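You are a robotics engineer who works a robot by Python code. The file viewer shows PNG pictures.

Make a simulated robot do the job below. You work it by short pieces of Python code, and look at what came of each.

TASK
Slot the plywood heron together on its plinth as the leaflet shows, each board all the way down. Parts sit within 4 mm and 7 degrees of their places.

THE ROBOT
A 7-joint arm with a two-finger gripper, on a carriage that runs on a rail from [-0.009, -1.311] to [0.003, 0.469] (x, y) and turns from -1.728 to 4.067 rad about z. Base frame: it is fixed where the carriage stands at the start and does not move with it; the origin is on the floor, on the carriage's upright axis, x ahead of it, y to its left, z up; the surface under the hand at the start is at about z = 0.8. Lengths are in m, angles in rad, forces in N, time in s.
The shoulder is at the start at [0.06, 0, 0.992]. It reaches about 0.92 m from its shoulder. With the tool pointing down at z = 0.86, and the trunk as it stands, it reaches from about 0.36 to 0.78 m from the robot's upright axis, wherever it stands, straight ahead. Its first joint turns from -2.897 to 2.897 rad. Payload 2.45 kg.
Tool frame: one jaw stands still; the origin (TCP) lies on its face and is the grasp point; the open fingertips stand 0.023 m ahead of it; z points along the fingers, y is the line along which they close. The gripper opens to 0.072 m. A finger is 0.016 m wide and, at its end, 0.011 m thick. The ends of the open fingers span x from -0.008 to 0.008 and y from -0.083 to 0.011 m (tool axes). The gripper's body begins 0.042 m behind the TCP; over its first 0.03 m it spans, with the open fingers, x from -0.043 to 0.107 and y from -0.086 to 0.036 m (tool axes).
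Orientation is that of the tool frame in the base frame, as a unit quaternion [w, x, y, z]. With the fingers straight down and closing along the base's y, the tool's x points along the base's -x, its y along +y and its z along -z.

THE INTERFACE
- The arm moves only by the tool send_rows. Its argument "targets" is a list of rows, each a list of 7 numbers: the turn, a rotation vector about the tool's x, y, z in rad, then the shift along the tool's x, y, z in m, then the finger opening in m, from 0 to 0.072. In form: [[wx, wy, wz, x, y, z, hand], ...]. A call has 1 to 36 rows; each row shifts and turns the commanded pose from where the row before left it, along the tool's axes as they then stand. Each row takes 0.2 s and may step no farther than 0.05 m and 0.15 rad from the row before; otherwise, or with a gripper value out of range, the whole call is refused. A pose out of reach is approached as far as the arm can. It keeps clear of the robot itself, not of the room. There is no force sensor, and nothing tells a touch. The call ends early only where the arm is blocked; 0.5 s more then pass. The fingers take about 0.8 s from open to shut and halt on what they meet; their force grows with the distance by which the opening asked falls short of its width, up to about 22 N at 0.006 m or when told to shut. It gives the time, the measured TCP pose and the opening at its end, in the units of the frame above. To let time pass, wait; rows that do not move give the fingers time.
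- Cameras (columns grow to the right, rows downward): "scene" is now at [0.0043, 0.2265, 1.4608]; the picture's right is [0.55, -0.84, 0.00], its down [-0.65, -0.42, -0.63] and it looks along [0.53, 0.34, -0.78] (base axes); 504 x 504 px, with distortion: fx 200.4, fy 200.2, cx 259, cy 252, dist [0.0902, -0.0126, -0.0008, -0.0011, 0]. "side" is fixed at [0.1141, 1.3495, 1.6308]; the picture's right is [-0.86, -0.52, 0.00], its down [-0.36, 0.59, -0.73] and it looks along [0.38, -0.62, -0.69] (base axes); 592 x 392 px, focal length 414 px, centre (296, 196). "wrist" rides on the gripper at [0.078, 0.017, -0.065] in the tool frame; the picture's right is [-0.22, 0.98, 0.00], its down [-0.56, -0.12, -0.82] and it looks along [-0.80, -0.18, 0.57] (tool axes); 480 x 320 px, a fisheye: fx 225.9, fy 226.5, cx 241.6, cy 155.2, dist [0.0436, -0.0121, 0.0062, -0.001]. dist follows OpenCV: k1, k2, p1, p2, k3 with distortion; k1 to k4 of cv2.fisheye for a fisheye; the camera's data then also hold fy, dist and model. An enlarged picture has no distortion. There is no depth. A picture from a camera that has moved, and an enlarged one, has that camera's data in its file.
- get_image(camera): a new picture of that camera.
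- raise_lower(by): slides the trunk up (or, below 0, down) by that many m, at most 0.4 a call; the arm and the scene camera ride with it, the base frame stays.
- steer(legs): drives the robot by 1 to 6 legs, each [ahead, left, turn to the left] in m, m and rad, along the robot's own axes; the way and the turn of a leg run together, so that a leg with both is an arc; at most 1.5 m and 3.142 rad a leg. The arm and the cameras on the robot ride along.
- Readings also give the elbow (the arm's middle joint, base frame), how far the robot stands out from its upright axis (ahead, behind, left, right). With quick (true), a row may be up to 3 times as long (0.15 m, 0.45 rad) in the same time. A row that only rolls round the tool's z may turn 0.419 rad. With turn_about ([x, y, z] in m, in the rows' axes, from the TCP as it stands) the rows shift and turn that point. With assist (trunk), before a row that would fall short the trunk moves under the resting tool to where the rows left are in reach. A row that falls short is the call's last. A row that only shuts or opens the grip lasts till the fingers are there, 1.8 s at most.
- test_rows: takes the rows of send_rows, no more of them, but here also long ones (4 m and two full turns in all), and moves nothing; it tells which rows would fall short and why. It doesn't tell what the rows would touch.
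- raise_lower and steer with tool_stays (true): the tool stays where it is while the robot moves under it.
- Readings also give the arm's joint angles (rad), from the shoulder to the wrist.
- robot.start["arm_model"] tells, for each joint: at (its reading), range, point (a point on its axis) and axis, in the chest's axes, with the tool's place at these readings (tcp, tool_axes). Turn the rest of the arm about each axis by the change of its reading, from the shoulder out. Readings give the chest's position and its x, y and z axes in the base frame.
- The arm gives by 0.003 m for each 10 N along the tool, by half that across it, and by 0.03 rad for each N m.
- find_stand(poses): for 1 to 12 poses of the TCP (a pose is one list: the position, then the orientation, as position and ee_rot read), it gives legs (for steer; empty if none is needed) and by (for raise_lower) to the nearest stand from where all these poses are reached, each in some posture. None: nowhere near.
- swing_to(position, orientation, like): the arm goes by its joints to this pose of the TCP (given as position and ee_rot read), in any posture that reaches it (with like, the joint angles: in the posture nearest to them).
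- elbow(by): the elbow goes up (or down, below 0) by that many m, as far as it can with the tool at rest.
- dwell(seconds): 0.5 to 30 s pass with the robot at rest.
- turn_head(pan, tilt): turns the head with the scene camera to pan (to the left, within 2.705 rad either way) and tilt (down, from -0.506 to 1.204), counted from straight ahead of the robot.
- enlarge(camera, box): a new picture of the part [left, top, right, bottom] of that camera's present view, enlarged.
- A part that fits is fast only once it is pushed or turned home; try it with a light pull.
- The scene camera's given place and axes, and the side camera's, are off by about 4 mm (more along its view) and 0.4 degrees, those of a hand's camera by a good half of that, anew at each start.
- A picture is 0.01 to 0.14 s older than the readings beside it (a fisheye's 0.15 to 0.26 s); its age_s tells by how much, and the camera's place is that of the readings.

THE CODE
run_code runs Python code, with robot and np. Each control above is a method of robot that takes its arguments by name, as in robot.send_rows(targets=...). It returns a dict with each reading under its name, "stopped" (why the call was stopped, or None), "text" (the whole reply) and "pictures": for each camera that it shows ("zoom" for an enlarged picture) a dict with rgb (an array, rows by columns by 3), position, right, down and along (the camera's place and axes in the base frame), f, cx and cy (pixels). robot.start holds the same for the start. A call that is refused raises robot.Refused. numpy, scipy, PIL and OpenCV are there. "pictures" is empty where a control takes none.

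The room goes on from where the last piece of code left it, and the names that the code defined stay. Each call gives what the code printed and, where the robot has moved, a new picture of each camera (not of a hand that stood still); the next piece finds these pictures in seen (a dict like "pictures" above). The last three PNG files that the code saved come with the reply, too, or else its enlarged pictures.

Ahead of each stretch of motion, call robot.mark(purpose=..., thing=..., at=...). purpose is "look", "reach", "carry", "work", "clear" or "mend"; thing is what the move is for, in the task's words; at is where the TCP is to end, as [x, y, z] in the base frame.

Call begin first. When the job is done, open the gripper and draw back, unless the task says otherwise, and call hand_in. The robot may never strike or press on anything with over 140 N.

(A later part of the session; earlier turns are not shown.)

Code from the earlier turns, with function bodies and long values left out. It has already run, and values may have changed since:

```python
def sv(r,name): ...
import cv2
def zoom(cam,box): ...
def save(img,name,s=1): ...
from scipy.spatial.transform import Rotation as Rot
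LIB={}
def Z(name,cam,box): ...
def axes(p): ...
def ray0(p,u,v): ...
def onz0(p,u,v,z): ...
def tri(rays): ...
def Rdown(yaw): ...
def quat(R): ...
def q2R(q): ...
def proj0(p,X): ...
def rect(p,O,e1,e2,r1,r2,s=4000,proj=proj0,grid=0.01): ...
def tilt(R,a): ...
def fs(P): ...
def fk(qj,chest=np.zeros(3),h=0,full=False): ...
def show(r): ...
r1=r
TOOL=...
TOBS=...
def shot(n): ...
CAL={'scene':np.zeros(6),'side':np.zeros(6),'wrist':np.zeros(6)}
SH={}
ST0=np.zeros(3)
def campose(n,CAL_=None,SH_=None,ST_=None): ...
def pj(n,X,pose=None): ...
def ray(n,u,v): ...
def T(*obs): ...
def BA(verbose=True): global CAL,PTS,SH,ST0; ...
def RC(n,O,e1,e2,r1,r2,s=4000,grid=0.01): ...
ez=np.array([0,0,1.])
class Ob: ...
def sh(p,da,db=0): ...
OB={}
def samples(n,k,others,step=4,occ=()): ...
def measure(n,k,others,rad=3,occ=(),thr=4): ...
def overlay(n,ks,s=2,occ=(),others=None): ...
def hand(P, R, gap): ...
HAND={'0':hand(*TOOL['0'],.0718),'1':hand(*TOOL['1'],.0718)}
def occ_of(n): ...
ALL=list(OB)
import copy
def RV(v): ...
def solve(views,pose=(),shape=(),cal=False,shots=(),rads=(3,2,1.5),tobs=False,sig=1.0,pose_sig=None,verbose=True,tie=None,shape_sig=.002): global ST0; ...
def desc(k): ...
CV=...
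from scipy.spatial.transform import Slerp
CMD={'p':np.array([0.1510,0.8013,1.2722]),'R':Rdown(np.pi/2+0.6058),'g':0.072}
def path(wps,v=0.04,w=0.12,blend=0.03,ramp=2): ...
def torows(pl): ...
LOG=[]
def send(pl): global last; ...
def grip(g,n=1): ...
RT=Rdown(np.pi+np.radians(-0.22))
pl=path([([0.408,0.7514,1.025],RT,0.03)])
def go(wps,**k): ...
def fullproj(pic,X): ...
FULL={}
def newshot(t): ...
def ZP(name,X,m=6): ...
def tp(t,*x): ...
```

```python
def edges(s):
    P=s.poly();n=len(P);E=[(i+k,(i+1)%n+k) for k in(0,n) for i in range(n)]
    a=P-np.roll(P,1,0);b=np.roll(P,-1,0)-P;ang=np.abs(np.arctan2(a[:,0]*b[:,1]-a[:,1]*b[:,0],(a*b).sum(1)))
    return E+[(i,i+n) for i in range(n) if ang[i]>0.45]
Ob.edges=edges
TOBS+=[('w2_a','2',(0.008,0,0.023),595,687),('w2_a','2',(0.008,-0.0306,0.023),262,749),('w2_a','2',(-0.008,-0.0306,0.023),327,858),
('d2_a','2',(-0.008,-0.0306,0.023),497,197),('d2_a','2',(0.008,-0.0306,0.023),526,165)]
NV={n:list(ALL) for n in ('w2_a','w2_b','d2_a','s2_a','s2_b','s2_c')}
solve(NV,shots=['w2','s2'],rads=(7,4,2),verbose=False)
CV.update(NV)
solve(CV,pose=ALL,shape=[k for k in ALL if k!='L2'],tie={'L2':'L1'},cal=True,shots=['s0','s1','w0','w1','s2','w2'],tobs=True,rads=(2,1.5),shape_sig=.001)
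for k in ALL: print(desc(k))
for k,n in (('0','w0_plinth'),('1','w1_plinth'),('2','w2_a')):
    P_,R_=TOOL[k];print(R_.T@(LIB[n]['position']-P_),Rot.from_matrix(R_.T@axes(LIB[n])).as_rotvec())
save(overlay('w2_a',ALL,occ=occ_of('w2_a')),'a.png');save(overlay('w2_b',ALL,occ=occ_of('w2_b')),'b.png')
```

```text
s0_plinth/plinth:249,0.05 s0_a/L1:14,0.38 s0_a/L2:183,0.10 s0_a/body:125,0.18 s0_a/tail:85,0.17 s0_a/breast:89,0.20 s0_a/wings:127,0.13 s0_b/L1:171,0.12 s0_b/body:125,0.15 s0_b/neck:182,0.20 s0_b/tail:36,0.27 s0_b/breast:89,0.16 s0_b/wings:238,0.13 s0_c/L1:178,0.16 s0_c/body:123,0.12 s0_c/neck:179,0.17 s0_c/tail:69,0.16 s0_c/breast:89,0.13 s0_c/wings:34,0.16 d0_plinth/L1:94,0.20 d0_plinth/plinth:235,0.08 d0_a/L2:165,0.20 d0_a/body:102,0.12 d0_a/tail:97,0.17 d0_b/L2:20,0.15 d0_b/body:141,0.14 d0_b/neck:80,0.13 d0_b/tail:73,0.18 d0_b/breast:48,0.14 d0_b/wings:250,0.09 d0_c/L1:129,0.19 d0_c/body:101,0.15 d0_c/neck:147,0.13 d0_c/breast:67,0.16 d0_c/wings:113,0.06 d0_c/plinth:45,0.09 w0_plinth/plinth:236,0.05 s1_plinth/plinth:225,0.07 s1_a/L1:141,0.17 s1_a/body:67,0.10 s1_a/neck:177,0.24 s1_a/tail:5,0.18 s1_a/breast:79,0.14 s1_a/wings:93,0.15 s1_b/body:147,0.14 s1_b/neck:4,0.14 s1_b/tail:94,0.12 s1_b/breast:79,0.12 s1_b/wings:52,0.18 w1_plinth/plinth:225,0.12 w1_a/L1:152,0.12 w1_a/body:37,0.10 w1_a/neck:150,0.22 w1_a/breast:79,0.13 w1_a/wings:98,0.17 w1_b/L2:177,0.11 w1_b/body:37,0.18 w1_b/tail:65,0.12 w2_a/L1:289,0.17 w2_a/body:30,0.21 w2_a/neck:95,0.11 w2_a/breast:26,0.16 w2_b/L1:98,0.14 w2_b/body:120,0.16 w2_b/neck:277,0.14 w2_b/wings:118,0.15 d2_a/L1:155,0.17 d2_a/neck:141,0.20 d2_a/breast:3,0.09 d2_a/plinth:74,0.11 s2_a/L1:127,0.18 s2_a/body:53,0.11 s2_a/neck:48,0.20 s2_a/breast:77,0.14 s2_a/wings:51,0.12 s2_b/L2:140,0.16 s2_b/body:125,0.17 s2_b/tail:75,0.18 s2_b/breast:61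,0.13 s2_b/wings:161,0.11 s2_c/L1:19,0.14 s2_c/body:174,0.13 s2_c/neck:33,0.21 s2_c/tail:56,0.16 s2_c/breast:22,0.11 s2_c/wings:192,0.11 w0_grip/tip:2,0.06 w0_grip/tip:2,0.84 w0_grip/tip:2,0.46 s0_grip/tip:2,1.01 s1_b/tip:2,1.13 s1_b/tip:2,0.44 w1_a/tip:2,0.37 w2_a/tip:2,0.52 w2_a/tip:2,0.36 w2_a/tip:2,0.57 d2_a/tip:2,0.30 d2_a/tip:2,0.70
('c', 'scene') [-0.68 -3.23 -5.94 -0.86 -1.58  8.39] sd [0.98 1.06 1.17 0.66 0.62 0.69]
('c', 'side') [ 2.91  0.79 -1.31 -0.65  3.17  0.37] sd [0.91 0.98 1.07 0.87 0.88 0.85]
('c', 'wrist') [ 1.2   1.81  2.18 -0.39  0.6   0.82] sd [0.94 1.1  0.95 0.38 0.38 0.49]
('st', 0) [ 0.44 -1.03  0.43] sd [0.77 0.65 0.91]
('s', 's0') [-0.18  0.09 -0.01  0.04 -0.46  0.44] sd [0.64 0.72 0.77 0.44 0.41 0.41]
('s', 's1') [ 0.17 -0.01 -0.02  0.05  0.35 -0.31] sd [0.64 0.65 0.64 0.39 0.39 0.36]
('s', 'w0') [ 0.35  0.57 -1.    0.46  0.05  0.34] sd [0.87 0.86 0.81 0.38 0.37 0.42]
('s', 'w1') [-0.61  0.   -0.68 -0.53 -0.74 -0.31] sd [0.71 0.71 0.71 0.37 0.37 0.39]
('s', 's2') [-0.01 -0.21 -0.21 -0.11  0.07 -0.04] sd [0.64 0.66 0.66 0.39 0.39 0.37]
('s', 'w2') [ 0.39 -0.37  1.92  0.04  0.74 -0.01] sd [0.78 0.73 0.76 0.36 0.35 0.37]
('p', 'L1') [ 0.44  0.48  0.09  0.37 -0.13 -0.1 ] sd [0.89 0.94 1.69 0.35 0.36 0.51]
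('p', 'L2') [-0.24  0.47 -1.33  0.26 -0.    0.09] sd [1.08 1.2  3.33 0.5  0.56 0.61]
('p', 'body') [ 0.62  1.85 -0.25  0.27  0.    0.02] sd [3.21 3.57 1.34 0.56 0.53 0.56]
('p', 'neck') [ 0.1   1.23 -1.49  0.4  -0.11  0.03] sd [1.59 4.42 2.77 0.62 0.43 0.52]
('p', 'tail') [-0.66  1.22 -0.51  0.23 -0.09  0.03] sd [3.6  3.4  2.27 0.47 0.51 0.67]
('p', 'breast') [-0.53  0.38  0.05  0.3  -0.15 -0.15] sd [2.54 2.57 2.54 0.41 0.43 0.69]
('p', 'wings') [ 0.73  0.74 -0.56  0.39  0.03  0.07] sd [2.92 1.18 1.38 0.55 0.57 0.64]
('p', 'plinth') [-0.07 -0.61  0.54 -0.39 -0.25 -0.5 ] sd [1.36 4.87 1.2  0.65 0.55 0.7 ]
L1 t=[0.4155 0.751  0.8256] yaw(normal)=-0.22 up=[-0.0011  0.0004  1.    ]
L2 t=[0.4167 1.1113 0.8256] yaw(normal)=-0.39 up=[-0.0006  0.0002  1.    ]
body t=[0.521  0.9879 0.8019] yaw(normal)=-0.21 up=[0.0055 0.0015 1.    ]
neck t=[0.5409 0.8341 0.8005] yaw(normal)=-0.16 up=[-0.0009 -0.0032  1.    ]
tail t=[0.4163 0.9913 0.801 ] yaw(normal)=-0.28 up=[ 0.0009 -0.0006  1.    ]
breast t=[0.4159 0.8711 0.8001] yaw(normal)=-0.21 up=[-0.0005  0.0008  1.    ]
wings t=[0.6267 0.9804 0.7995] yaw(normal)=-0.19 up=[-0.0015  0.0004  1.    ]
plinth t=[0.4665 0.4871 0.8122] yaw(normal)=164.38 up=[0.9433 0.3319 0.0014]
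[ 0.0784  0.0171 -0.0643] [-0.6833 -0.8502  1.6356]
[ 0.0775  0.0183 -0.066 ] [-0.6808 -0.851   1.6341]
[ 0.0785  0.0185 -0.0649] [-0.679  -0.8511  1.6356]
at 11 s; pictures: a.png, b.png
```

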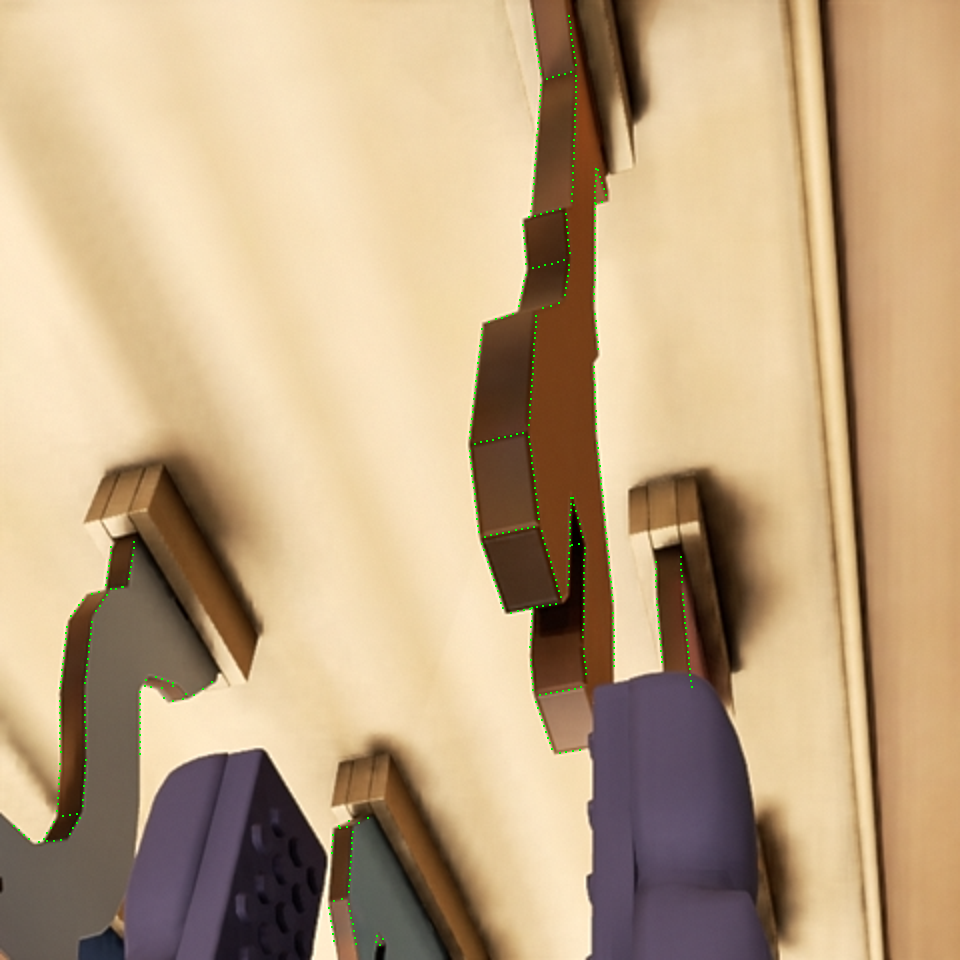

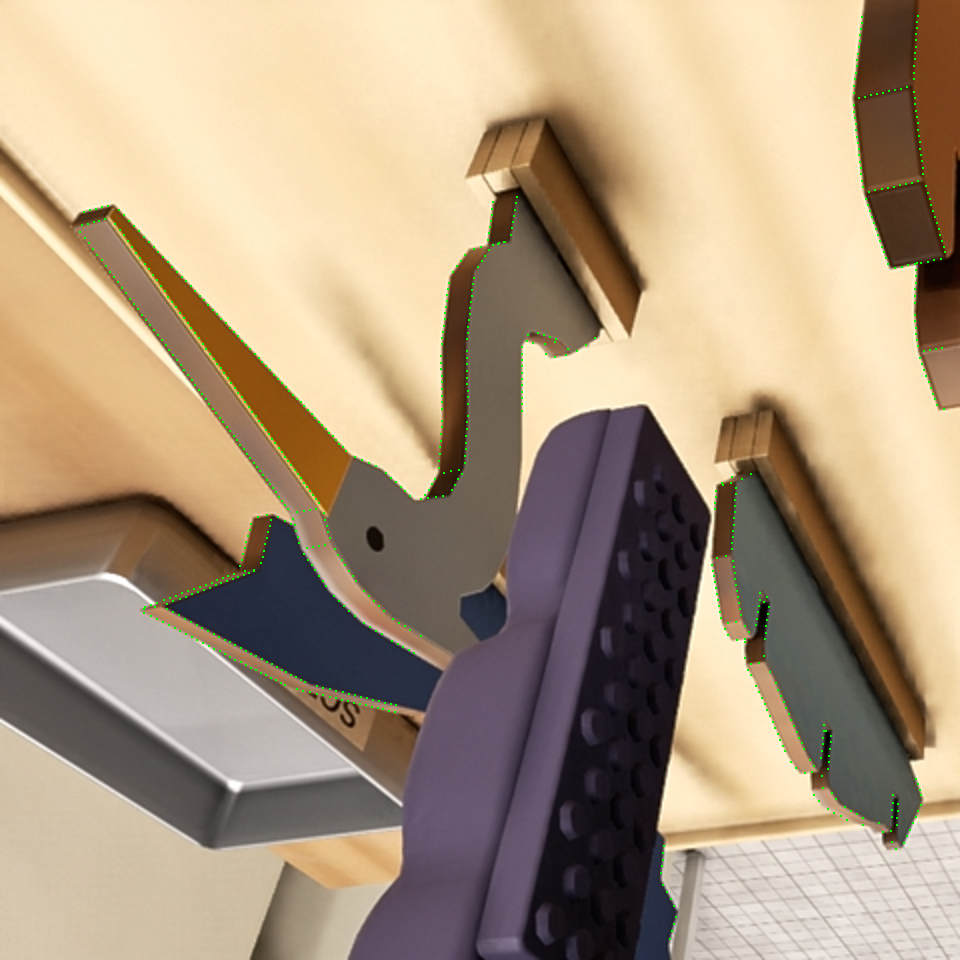

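```python
MR0=RV([-0.681,-0.8508,1.635]);Mt0=np.array([0.078,0.0174,-0.065])
def mount():
    d=CAL['wrist'];return Mt0+MR0@d[3:],MR0@RV(d[:3])
def vtool(n):
    o,R=campose(n);mt,mR=mount();Rt=R@mR.T;return o-Rt@mt,Rt
def rv(Ra,Rb): return np.round(Rot.from_matrix(Ra@Rb.T).as_rotvec()*1000,1)
def report(n):
    P_,R_=vtool(n);t=shot(n)[1:]
    print('vision TCP',P_,'vs reading',np.round((P_-TOOL[t][0])*1000,1),rv(R_,TOOL[t][1]),'vs cmd',np.round((P_-CMD['p'])*1000,1),rv(R_,CMD['R']));return P_,R_
for n in ('w1_a','w2_a'): P_,R_=report(n)
def intool(n,u,v,x=0.008):
    P_,R_=vtool(n);o,d=ray(n,u/2,v/2);o=R_.T@(o-P_);d=R_.T@d;return (o+d*(x-o[0])/d[0])*1000
print(intool('w2_a',595,687),intool('w2_a',593,930),intool('w2_a',262,749),intool('w2_a',327,858,-.008))
print('leg top face in tool',R_.T@(OB['L1'].W(0,155,-3)-P_)*1000)
for t in ('0','1','2'):
    st={'0':robot.start,'1':r1,'2':last}[t];a=st['chest axes'][0];pp,RR=fk(st['joint angles'],st['chest position'],np.arctan2(a[1],a[0]));print(pp,np.round((pp-TOOL[t][0])*1000,1),rv(RR,TOOL[t][1]))
```

```text
vision TCP [0.1503 0.8012 1.2717] vs reading [-0.5  0.3  0.6] [-0.8 -1.2  1. ] vs cmd [-257.7   49.8  246.7] [   1.3    0.  -960.4]
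vision TCP [0.408  0.7494 1.0232] vs reading [-0.9 -0.2  0.4] [-1.2  0.5 -2.4] vs cmd [ 0.  -2.  -1.8] [ 3.  -0.9 -1.4]
[ 8.      0.1452 22.8049] [ 8.      0.1441 -5.1842] [  8.     -31.6308  22.6052] [ -8.     -32.2051  23.6934]
leg top face in tool [-1.5177 -4.272  42.5647]
[0.3127 0.1911 1.1734] [-1.   0.6  0.3] [ 0.2 -1.1  0.8]
[0.1518 0.8028 1.2719] [1.  1.9 0.8] [-1.1 -1.4 -0.9]
[0.4088 0.7509 1.0229] [-0.1  1.3  0.1] [-2.6  1.4 -0. ]
at 11 s; pictures: none, as the robot has not moved
```

```python
BIAS={'p':np.zeros(3),'R':np.eye(3)}
def setbias(P_,R_): BIAS['p']=P_-CMD['p'];BIAS['R']=R_@CMD['R'].T
def C_(p,R,g=None,v=None):
    a=(np.array(p)-BIAS['p'],BIAS['R'].T@R,g);return a if v is None else a+(v,)
setbias(P_,R_)
G1=OB['L1'].W(0,140,-3.5);print(G1)
r=go([C_(G1,RT,0.02)],v=0.025)
r=grip(0.0)
newshot('3')
ZP('w3_a',np.r_[OB['L1'].verts()[OB['L1'].verts()[:,2]<0.945],tp('3',(0,10,20),(0,-10,10))]);ZP('w3_b',np.r_[OB['neck'].verts(),OB['body'].verts()])
ZP('d3_a',np.r_[OB['L1'].verts(),tp('3',(0,10,-20),(0,-30,-20))]);ZP('s3_a',np.r_[OB['L1'].verts(),tp('3',(0,10,-20),(0,-30,-20))])
for n in ('w3_a','s3_a','d3_a'): save(overlay(n,ALL,occ=occ_of(n)),n+'.png')
```

```text
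[0.4119 0.751  0.9656]
5 rows
stopped None t 12.8 pos [0.4118, 0.7518, 0.9676] err mm [-0.  -1.2  0.2] rot mrad [ 5.8 -0.9 -0.4] gap 0.0201 q [-0.021, 0.565, -0.021, 2.072, -0.124, 0.585, -1.131] chest z 1.0913
stopped None t 13.5 pos [0.4117, 0.7521, 0.9676] err mm [-0.1 -0.9  0.2] rot mrad [-2.7 -0.9 -0.4] gap 0.0058 q [-0.031, 0.567, -0.03, 2.07, -0.131, 0.59, -1.122] chest z 1.0913
at 14 s; pictures: scene, wrist, side, w3_a.png, s3_a.png, d3_a.png
```

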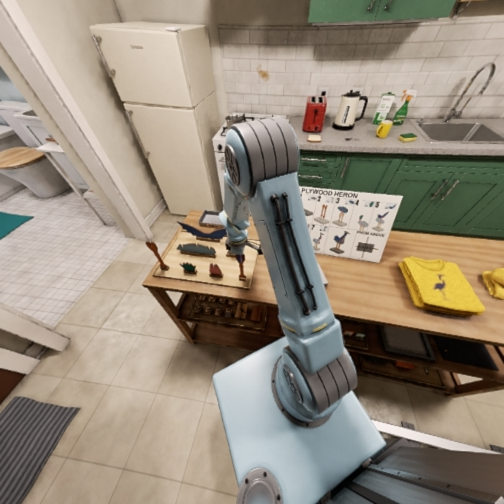

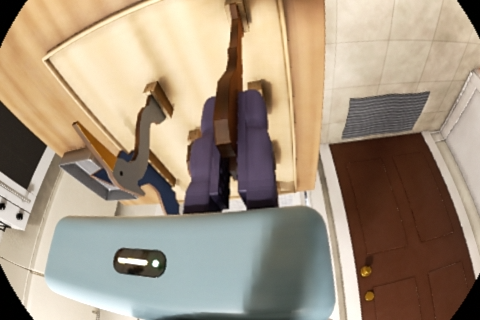

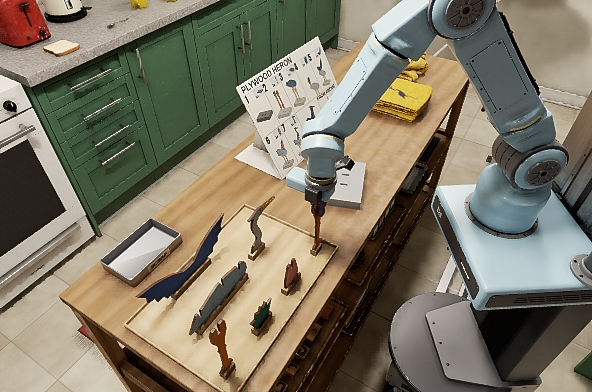

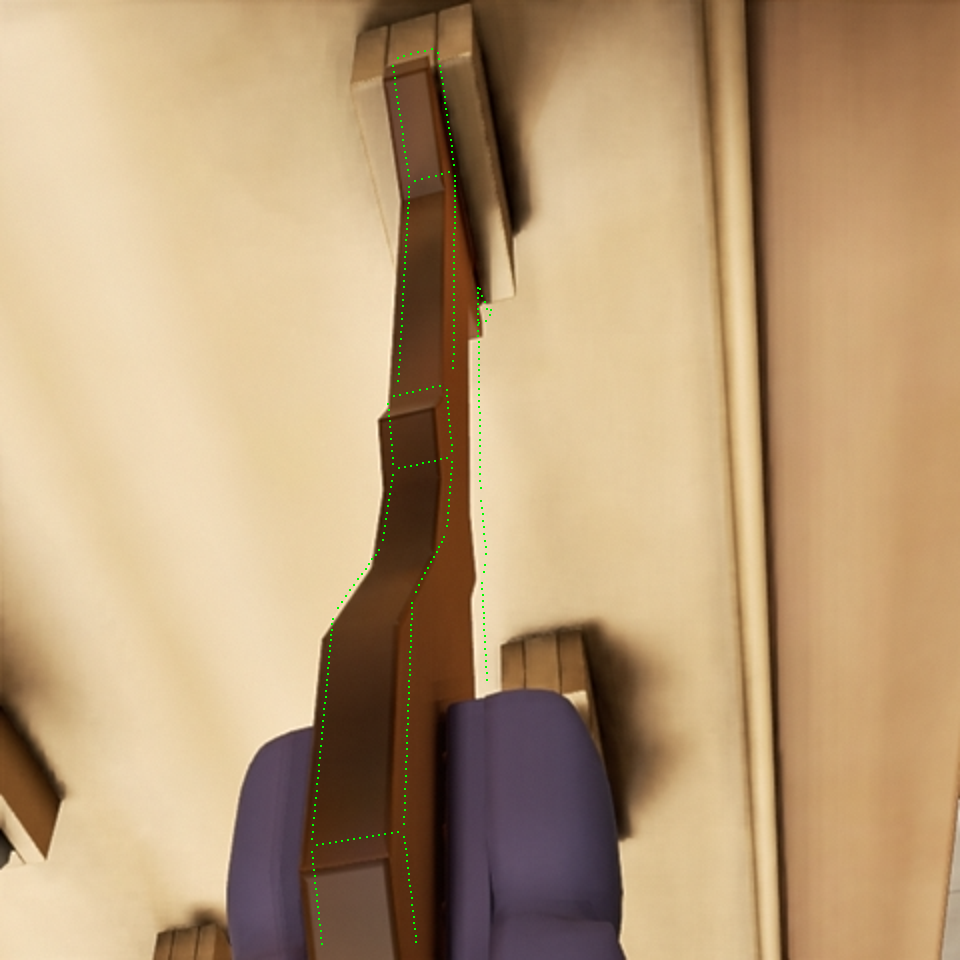

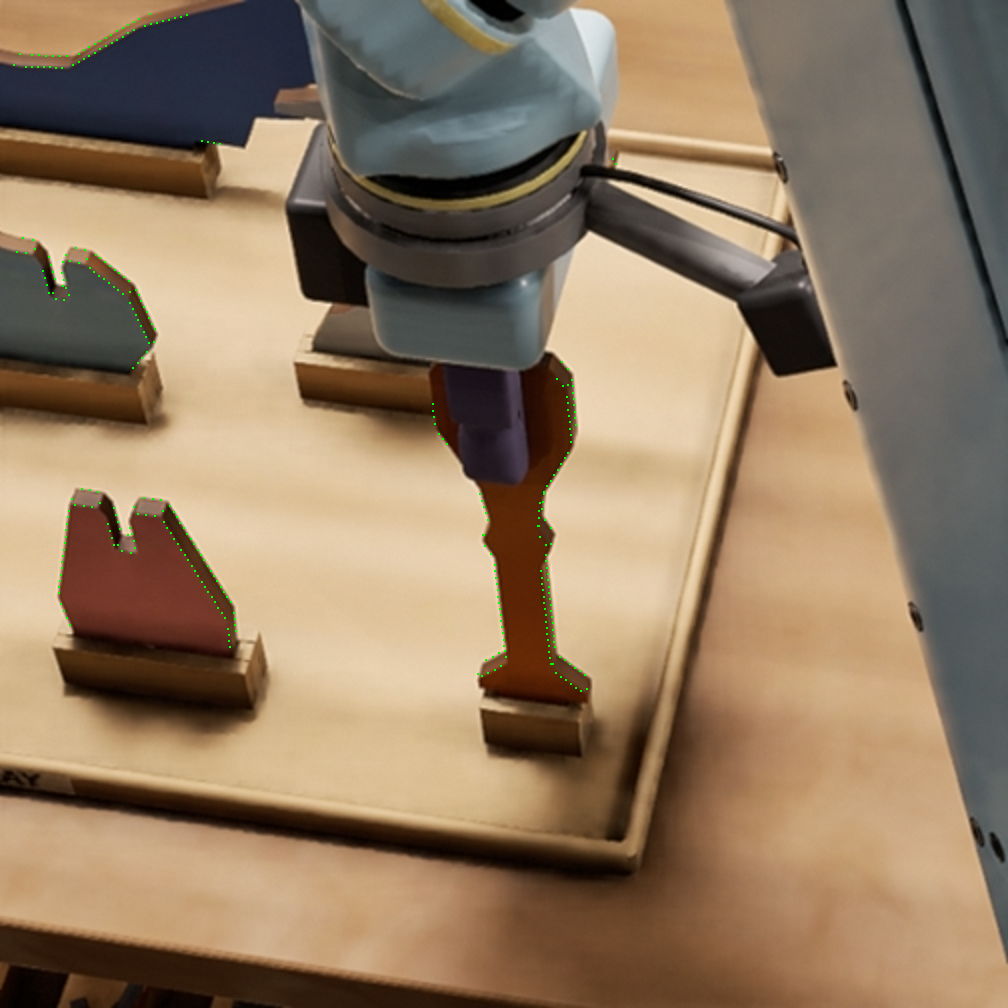

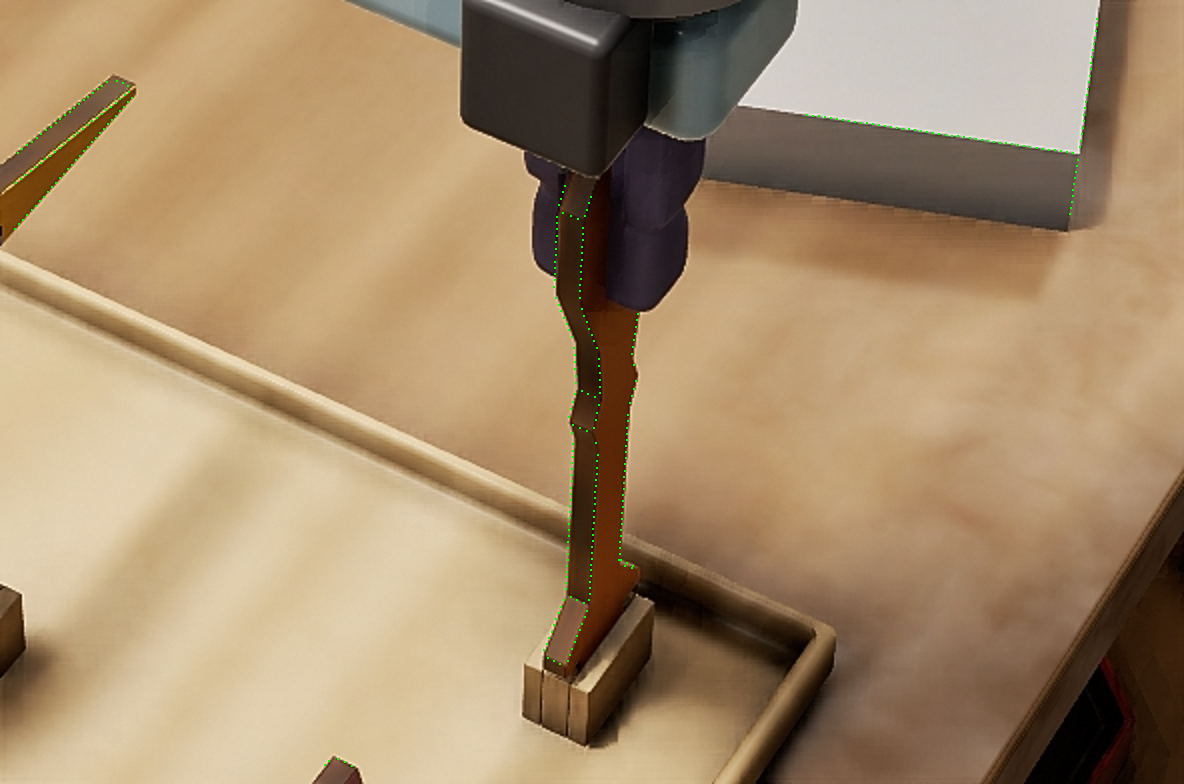

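```python
ORIG=copy.deepcopy(OB)
print({k:v for k,v in LIB['w3_a'].items() if k in('position','age_s')}, LIB['w3_a']['r'])
P_,R_=TOOL['3'];print(R_.T@(LIB['w3_a']['position']-P_),Rot.from_matrix(R_.T@axes(LIB['w3_a'])).as_rotvec())
solve({'s3_a':['body','breast','wings'],'w3_b':['neck','body','wings']},shots=['s3','w3'],rads=(10,6,3,1.5))
report('w3_b')
save(overlay('w3_a',ALL,occ=occ_of('w3_a')),'a.png')
solve({n:list(ALL) for n in('s3_a','w3_a','w3_b','d3_a')},pose=['L1'],shots=['s3','w3'],rads=(5,3,1.5))
P_,R_=report('w3_b');print(desc('L1'))
def inhand(k,n):
    P_,R_=vtool(n);o=OB[k];H=(R_.T@(o.t-P_),R_.T@o.R);print(k,'in hand',np.round(H[0]*1000,2),'\n',np.round(H[1],4));return H
H1=inhand('L1','w3_a')
save(overlay('w3_a',ALL,occ=occ_of('w3_a')),'b.png');save(overlay('w3_b',ALL,occ=occ_of('w3_a')),'c.png')
```

```text
{'position': array([0.3952, 0.6765, 1.0324]), 'age_s': 0.169} {'stopped': None, '2.89 times; it has an f, cx and cy of its own': ''}
[ 0.076   0.0163 -0.0644] [-0.6786 -0.8521  1.6374]
s3_a/body:53,0.11 s3_a/breast:78,0.12 s3_a/wings:39,0.05 w3_b/neck:308,0.20 w3_b/body:9,0.53 w3_b/wings:135,0.23
('s', 's3') [-0.02 -0.05 -0.09  0.01  0.07 -0.04] sd [0.46 0.46 0.79 0.43 0.41 0.47]
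('s', 'w3') [ 1.    1.35  0.07  0.71 -1.2  -0.71] sd [0.56 0.58 0.65 0.21 0.15 0.23]
vision TCP [0.412  0.7529 0.9663] vs reading [ 0.3  0.8 -1.3] [-1.8  0.2 -1.9] vs cmd [ 0.1 -0.2 -1.2] [-4.4 -0.7 -2.2]
s3_a/L1:88,0.18 s3_a/body:53,0.11 s3_a/breast:78,0.14 s3_a/wings:39,0.06 w3_a/L1:276,0.20 w3_b/L1:124,0.21 w3_b/body:7,0.20 w3_b/neck:306,0.25 w3_b/wings:131,0.16 d3_a/L1:147,0.21 d3_a/neck:57,0.27 d3_a/breast:5,0.24 d3_a/plinth:58,0.10
('s', 's3') [-0.03  0.03 -0.12 -0.16  0.02  0.19] sd [0.45 0.45 0.69 0.4  0.4  0.42]
('s', 'w3') [ 0.97  1.42 -0.17  1.09 -1.32 -1.48] sd [0.51 0.49 0.57 0.12 0.13 0.1 ]
('p', 'L1') [ 1.3  -0.99 -2.51  0.26 -0.07  0.2 ] sd [0.64 0.89 2.06 0.09 0.07 0.13]
vision TCP [0.4114 0.7523 0.9666] vs reading [-0.3  0.2 -1. ] [-1.8  0.  -1.7] vs cmd [-0.4 -0.8 -0.8] [-4.4 -0.9 -2. ]
L1 t=[0.4154 0.7507 0.8258] yaw(normal)=-0.36 up=[-0.0024  0.0014  1.    ]
L1 in hand [  0.5   -4.   140.79] 
 [[ 1.      0.0019  0.006 ]
 [ 0.0019 -1.      0.0025]
 [ 0.006  -0.0025 -1.    ]]
at 14 s; pictures: a.png, b.png, c.png
```

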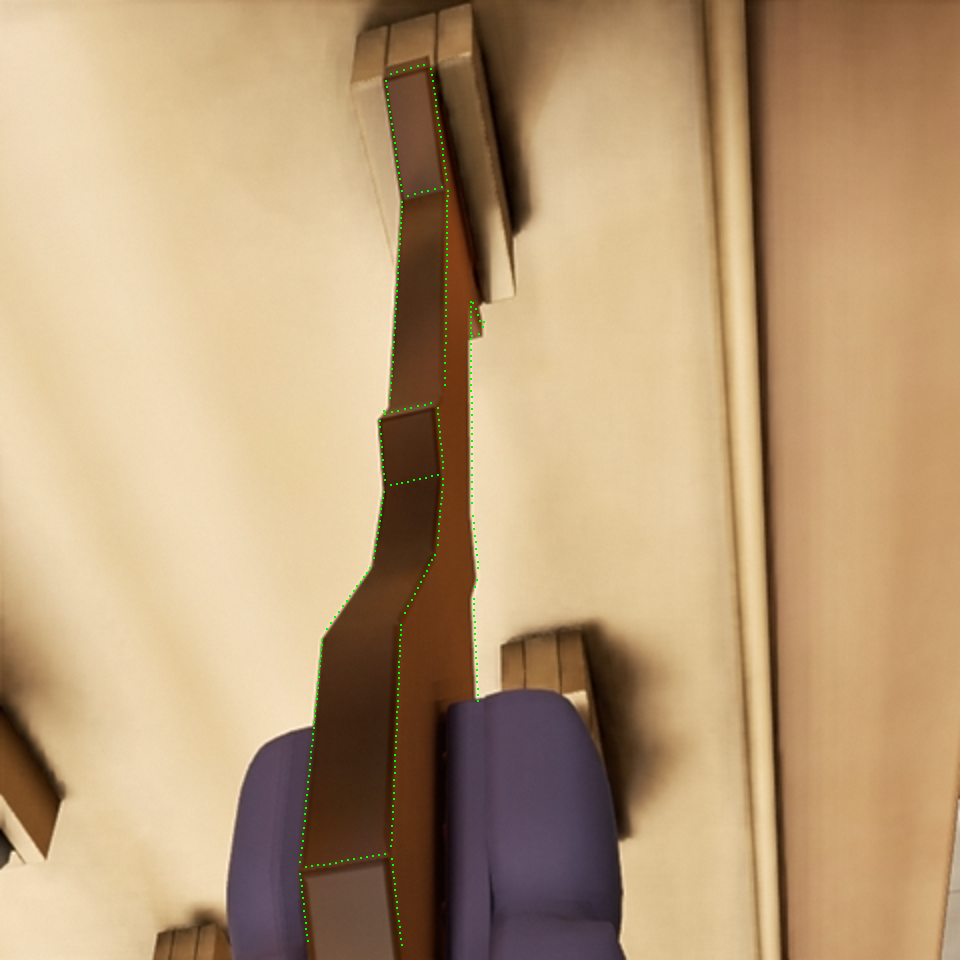

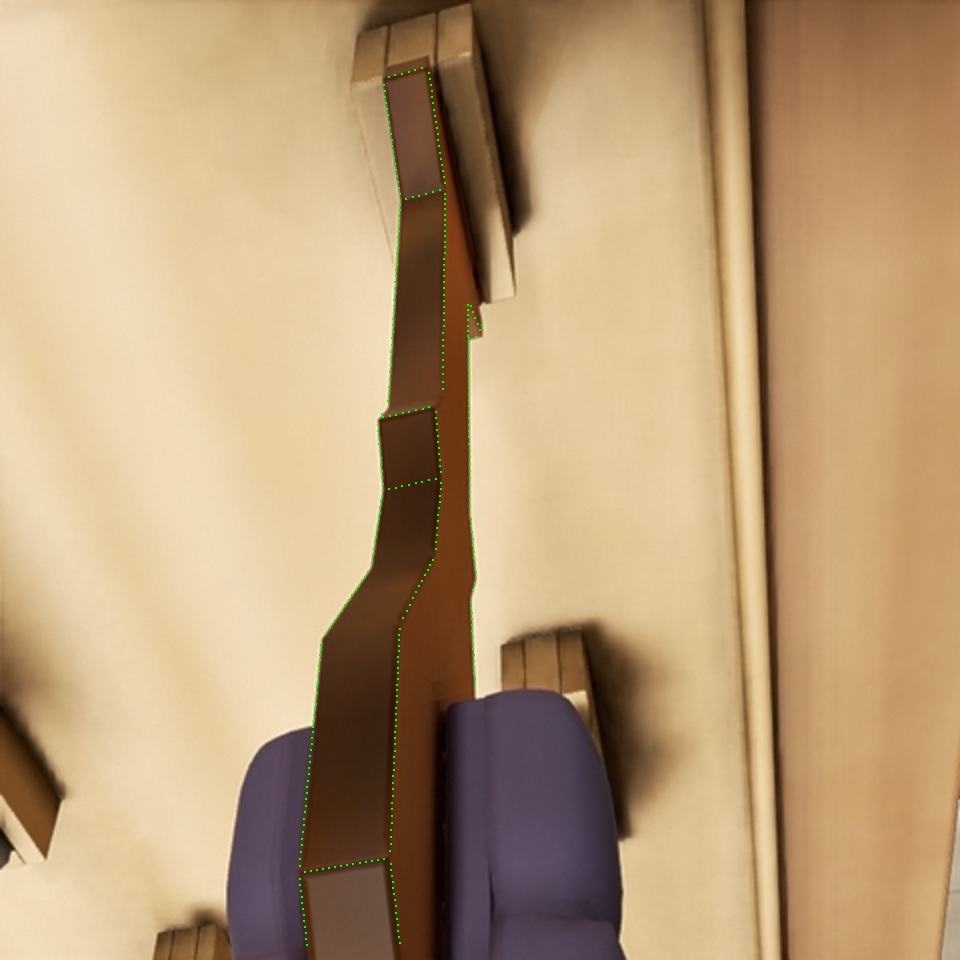

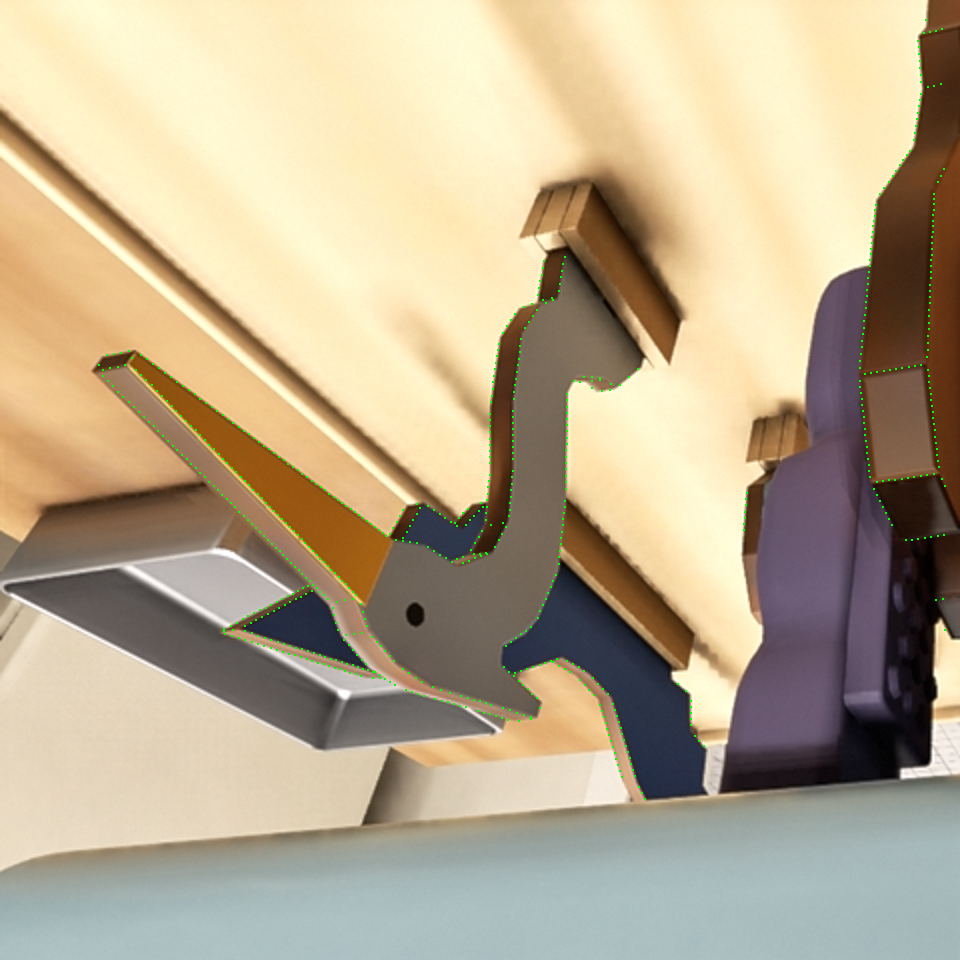

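```python
def plinth_frame():
    o=OB['plinth'];U=o.R[:,0].copy();U[2]=0;U/=np.linalg.norm(U);return o.t+[0,0,.014],U,np.cross(U,ez)
pc,U,V=plinth_frame();print(pc,U,V)
RX=np.array([-V,-U,ez]).T   # boards across the body
RB=np.array([-U,V,ez]).T    # boards along the body
def toolfor(H,t,R):
    Rt=R@H[1].T;return np.array(t)-Rt@H[0],Rt
BIAS['p']=np.array([-.0002,-.001,-.0008]);BIAS['R']=RV([0,-.001,-.001])
S1=pc-0.022*U
Pp,Rp=toolfor(H1,S1,RX);print(Pp)
robot.mark(purpose='carry',thing='first leg',at=[float(x) for x in Pp])
r=go([(CMD['p']+[0,0,.03],None,None,0.02),(CMD['p']+[0,0,.065],None),C_(Pp+[0,0,.06],Rp),C_(Pp+[0,0,.029],Rp,None,0.02)],blend=0.02)
def carry_to(k,H,t):
    P_,R_=TOOL[t];OB[k].t=P_+R_@H[0];OB[k].R=R_@H[1];OB[k].zmin=None
newshot('4');carry_to('L1',H1,'4')
low=OB['L1'].verts();low=low[low[:,2]<0.9]
ZP('w4_a',np.r_[low,[S1+.03*U,S1-.01*U]]);ZP('w4_b',np.r_[OB['plinth'].verts(),tp('4',(0,0,20))]);ZP('w4_c',np.r_[low,tp('4',(0,10,20),(0,-10,10))])
ZP('d4_a',np.r_[low,OB['plinth'].verts()]);ZP('d4_b',OB['L1'].verts());ZP('s4_a',np.r_[low,OB['plinth'].verts()])
for n in ('w4_a','s4_a','d4_a'): save(overlay(n,ALL,occ=occ_of(n)),n+'.png')
```

```text
[0.4665 0.4871 0.8262] [-0.3319  0.9433  0.    ] [ 0.9433  0.3319 -0.    ]
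[0.4738 0.4703 0.967 ]
17 rows
stopped None t 17.4 pos [0.4748, 0.4723, 0.9973] err mm [0.8 1.  0.5] rot mrad [-6.9 -4.6  4.6] gap 0.0058 q [0.391, 0.503, -0.358, 2.112, 0.131, 0.672, -0.878] chest z 1.0911
at 17 s; pictures: scene, wrist, side, w4_a.png, s4_a.png, d4_a.png
```

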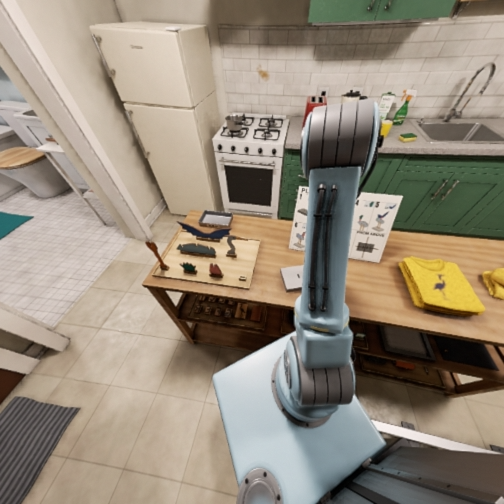

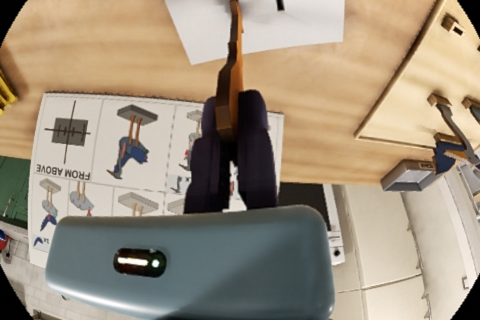

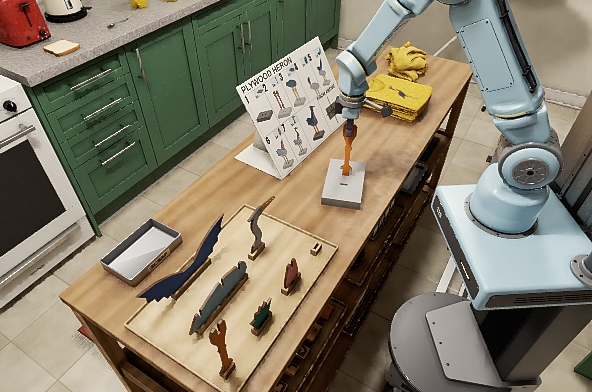

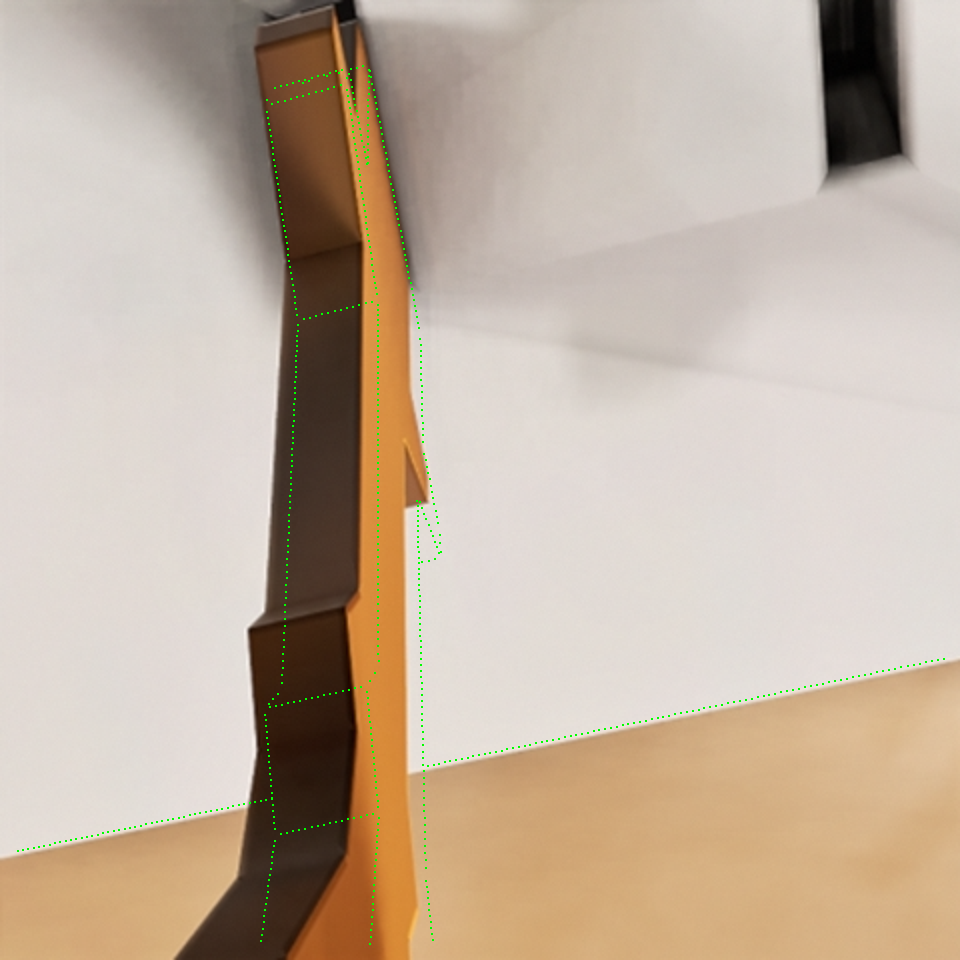

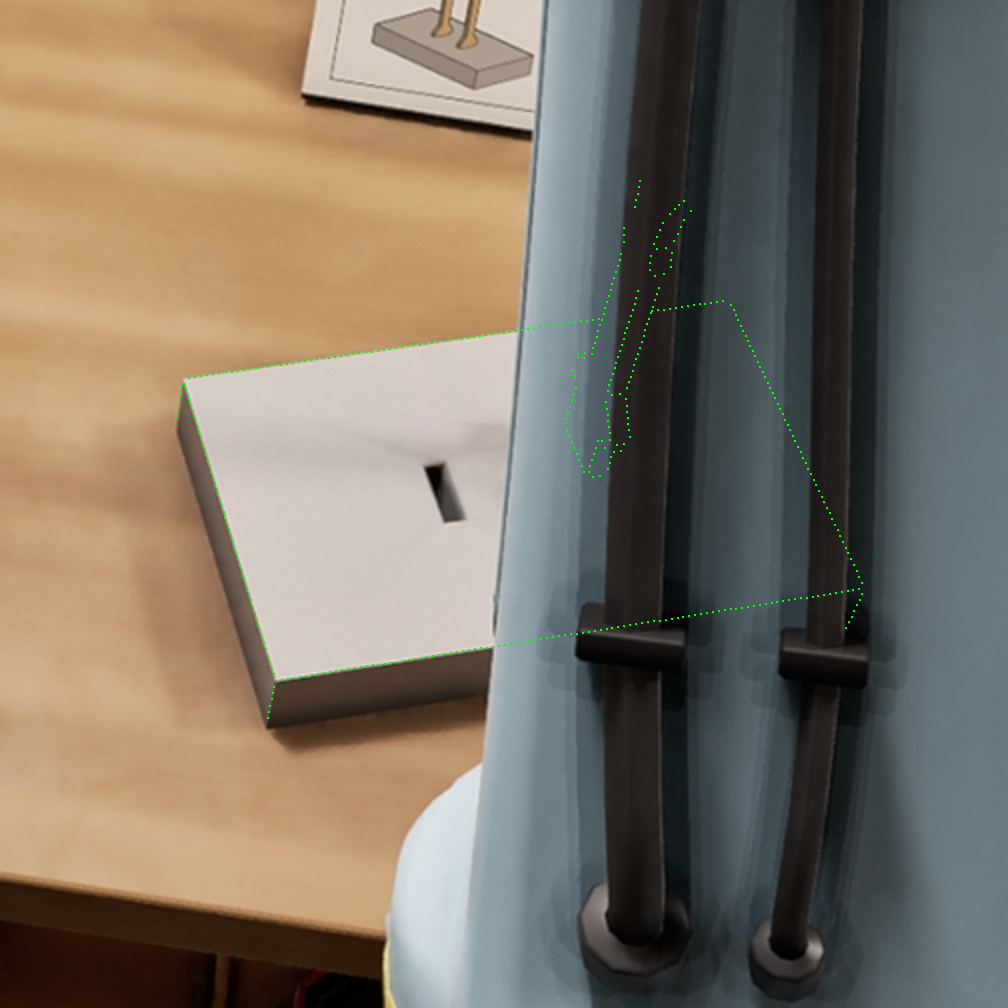

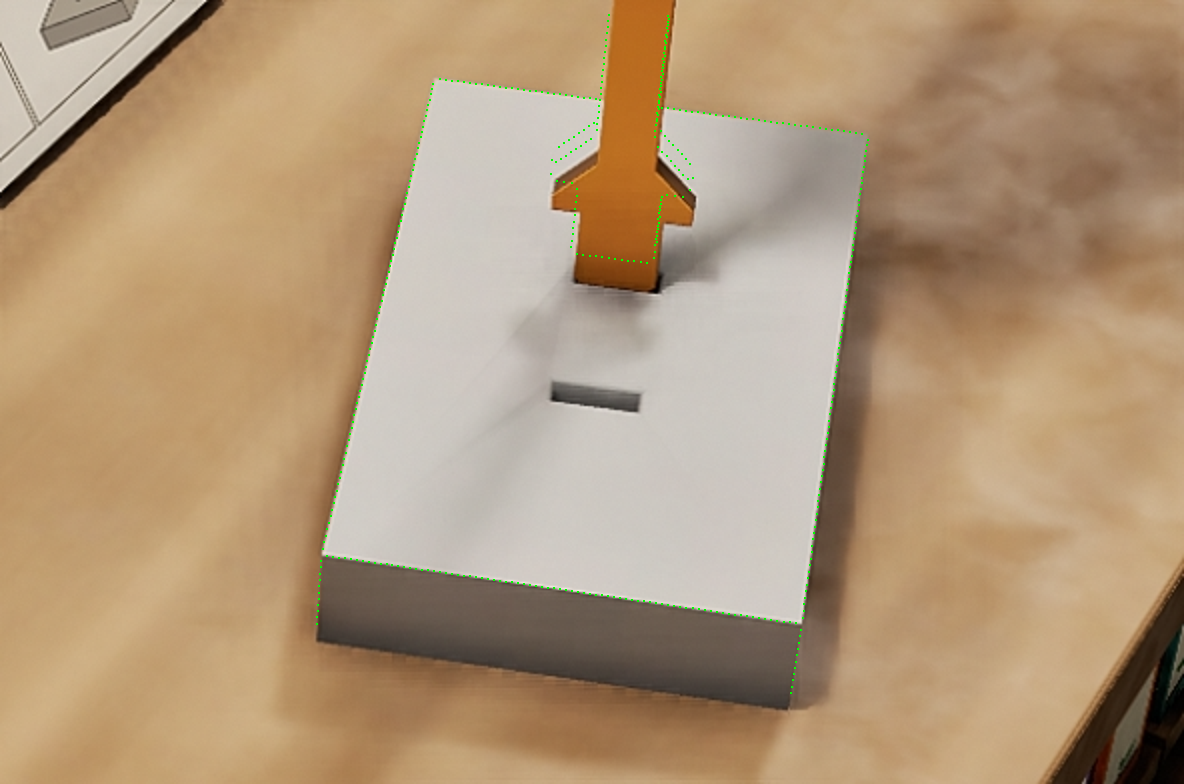

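```python
import inspect
src_sig={'w':np.array([.0012]*3+[.0009]*3),'s':np.array([.0007]*3+[.0004]*3)}
_solve_src=None
def solve(views,pose=(),shape=(),cal=False,shots=(),rads=(3,2,1.5),tobs=False,sig=1.0,pose_sig=None,verbose=True,tie=None,shape_sig=.002):
    global ST0
    X={};PS={}
    if cal:
        for c in CAL: X['c',c]=CAL[c].copy();PS['c',c]=np.array([.005]*3+[.003,.003,.005])*(0.6 if c=='wrist' else 1)
        X['st',0]=ST0.copy();PS['st',0]=np.array([.002,.002,.003])
    for s in shots: X['s',s]=SH.get(s,np.zeros(6)).copy();PS['s',s]=src_sig[s[0]]
    B0={k:(OB[k].R.copy(),OB[k].t.copy()) for k in pose};V0={k:OB[k].v.copy() for k in shape}
    for k in pose: X['p',k]=np.zeros(6);PS['p',k]=np.array((pose_sig or {}).get(k,[.05]*3+[.01]*3))
    for k in shape: X['v',k]=np.zeros(OB[k].v.size);PS['v',k]=np.zeros(OB[k].v.size)+(np.ravel(shape_sig[k]) if isinstance(shape_sig,dict) else shape_sig)
    off={};N=0
    for b in X: off[b]=N;N+=len(X[b])
    def cp(n,X):
        c=LIB[n]['cam'];s=shot(n);return campose(n,{c:X.get(('c',c),CAL[c])},{s:X.get(('s',s),SH.get(s,np.zeros(6)))},X.get(('st',0),ST0))
    def ob(k,X):
        R,t=(OB[k].R,OB[k].t)
        if k in B0: d=X['p',k];R=B0[k][0]@RV(d[:3]);t=B0[k][1]+B0[k][0]@d[3:]
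        kk=(tie or {}).get(k,k);v=V0[kk]+X['v',kk].reshape(-1,2) if kk in V0 else OB[k].v
        if OB[k].sym and kk in V0: v=v.copy();v[np.abs(V0[kk][:,0])<1e-3,0]=0
        return v,R,t
    for rad in rads:
        G=[]
        for n,ks in views.items():
            for k in ks:
                m=measure(n,k,list(OB),rad=rad,occ=occ_of(n))
                if m is None: continue
                def fn(X,n=n,k=k,m=m):
                    uv=pj(n,OB[k].verts(*ob(k,X)),cp(n,X));a,b=uv[m[0]],uv[m[1]];d=b-a;d/=np.linalg.norm(d,axis=1)[:,None];e=m[2]-a
                    return e[:,0]*d[:,1]-e[:,1]*d[:,0]
                G.append((fn,[('c',LIB[n]['cam']),('s',shot(n)),('st',0),('p',k),('v',(tie or {}).get(k,k))],m[3]/sig*(0.6 if n[0]=='w' else 1),0.5,(n,k)))
        if tobs:
            for n,t,Xt,u,v in TOBS:
                def fn(X,n=n,t=t,Xt=Xt,u=u,v=v):
                    P_,R_=TOOL[t];Xw=P_+R_@Xt;st=X['st',0]
                    if t=='0': Xw=RV([0,0,st[2]])@Xw+[st[0],st[1],0]
                    c=cp(n,X);return (pj(n,Xw,c)[0]-[u/2,v/2])*np.linalg.norm(Xw-c[0])/LIB[n]['f']*1000
                G.append((fn,[('c',LIB[n]['cam']),('s',shot(n)),('st',0)],np.ones(2)/.9,2,(n,'tip')))
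        for it in range(3):
            H=np.zeros((N,N));g=np.zeros(N)
            for b in X:
                i=np.arange(len(X[b]))+off[b];H[i,i]+=1/PS[b]**2;g[i]+=X[b]/PS[b]**2
            for fn,bl,w_,cs,_ in G:
                r0=fn(X);Jc=[];ix=[]
                for b in bl:
                    if b not in X: continue
                    for i in range(len(X[b])):
                        X[b][i]+=1e-6;Jc.append((fn(X)-r0)/1e-6);X[b][i]-=1e-6;ix.append(off[b]+i)
                if not ix: continue
                Jm=np.array(Jc).T;W=w_**2/(1+(r0/(cs*max(1,rad/1.5)))**2);H[np.ix_(ix,ix)]+=Jm.T@(Jm*W[:,None]);g[ix]+=Jm.T@(W*r0)
            dx=-np.linalg.solve(H,g)
            for b in X: X[b]+=dx[off[b]:off[b]+len(X[b])]
        rep=[(nm,len(w_),round(float(np.median(np.abs(fn(X)))),2)) for fn,bl,w_,cs,nm in G]
        for k in set(pose)|set(shape)|set(tie or {}): OB[k].v,OB[k].R,OB[k].t=ob(k,X)
        for (a,b),x in X.items():
            if a=='c': CAL[b]=x.copy()
            if a=='s': SH[b]=x.copy()
            if a=='st': ST0=x.copy()
    sd=np.sqrt(np.diag(np.linalg.inv(H)))
    if verbose:
        print(' '.join('%s/%s:%d,%.2f'%(a,b,c,d) for (a,b),c,d in rep))
        for b in X:
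            if b[0]!='v': print(b,np.round(X[b]*1000,2),'sd',np.round(sd[off[b]:off[b]+len(X[b])]*1000,2))
def PL(X): return np.round(np.array([U,V,ez])@(np.array(X)-pc)*1000,2)
def rel(k,R0,pts):
    o=OB[k];print(k,'rot about U,V,z (mrad)',np.round(np.array([U,V,ez])@Rot.from_matrix(o.R@R0.T).as_rotvec()*1000,1),'pts',[PL(o.W(*p)).tolist() for p in pts])
OB['L1'].t=OB['L1'].t-[0,0,.009]
ZP('w4_d',np.r_[OB['neck'].verts(),OB['wings'].verts()])
V4={n:['L1','plinth'] for n in('w4_a','w4_b','w4_c','d4_a','d4_b')};V4['w4_d']=['neck','wings']
solve(V4,pose=['L1'],shots=['w4'],rads=(10,6,3,1.5))
report('w4_a');H1=inhand('L1','w4_a');rel('L1',RX,[(0,-22),(0,0),(0,155)])
for n in ('w4_c','d4_b','d4_a'): save(overlay(n,ALL,occ=occ_of(n)),n+'.png')
```

```text
w4_a/L1:409,0.19 w4_a/plinth:102,0.12 w4_b/L1:233,0.23 w4_b/plinth:173,0.09 w4_c/L1:355,0.19 w4_c/plinth:145,0.09 d4_a/L1:111,0.30 d4_a/plinth:243,0.09 d4_b/L1:226,0.29 d4_b/plinth:102,0.06 w4_d/neck:283,0.24 w4_d/wings:147,0.23
('s', 'w4') [ 0.26  0.78 -0.11  0.71 -0.8   0.53] sd [0.46 0.47 0.26 0.17 0.13 0.14]
('p', 'L1') [-3.65 -4.98  2.54  1.24 -0.03  0.36] sd [0.49 0.57 1.44 0.04 0.08 0.1 ]
vision TCP [0.4742 0.4717 0.9966] vs reading [-0.6 -0.6 -0.7] [3.7 0.7 0.2] vs cmd [ 0.2  0.4 -0.1] [-3.2 -3.8  4.8]
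L1 in hand [  1.03  -4.09 148.74] 
 [[ 1.     -0.0005  0.0005]
 [-0.0005 -1.      0.0025]
 [ 0.0005 -0.0025 -1.    ]]
L1 rot about U,V,z (mrad) [ 3.9 -4.1  8.1] pts [[-21.55, 0.44, -0.27], [-21.46, 0.53, 21.73], [-20.83, 1.14, 176.73]]
at 17 s; pictures: w4_c.png, d4_b.png, d4_a.png
```

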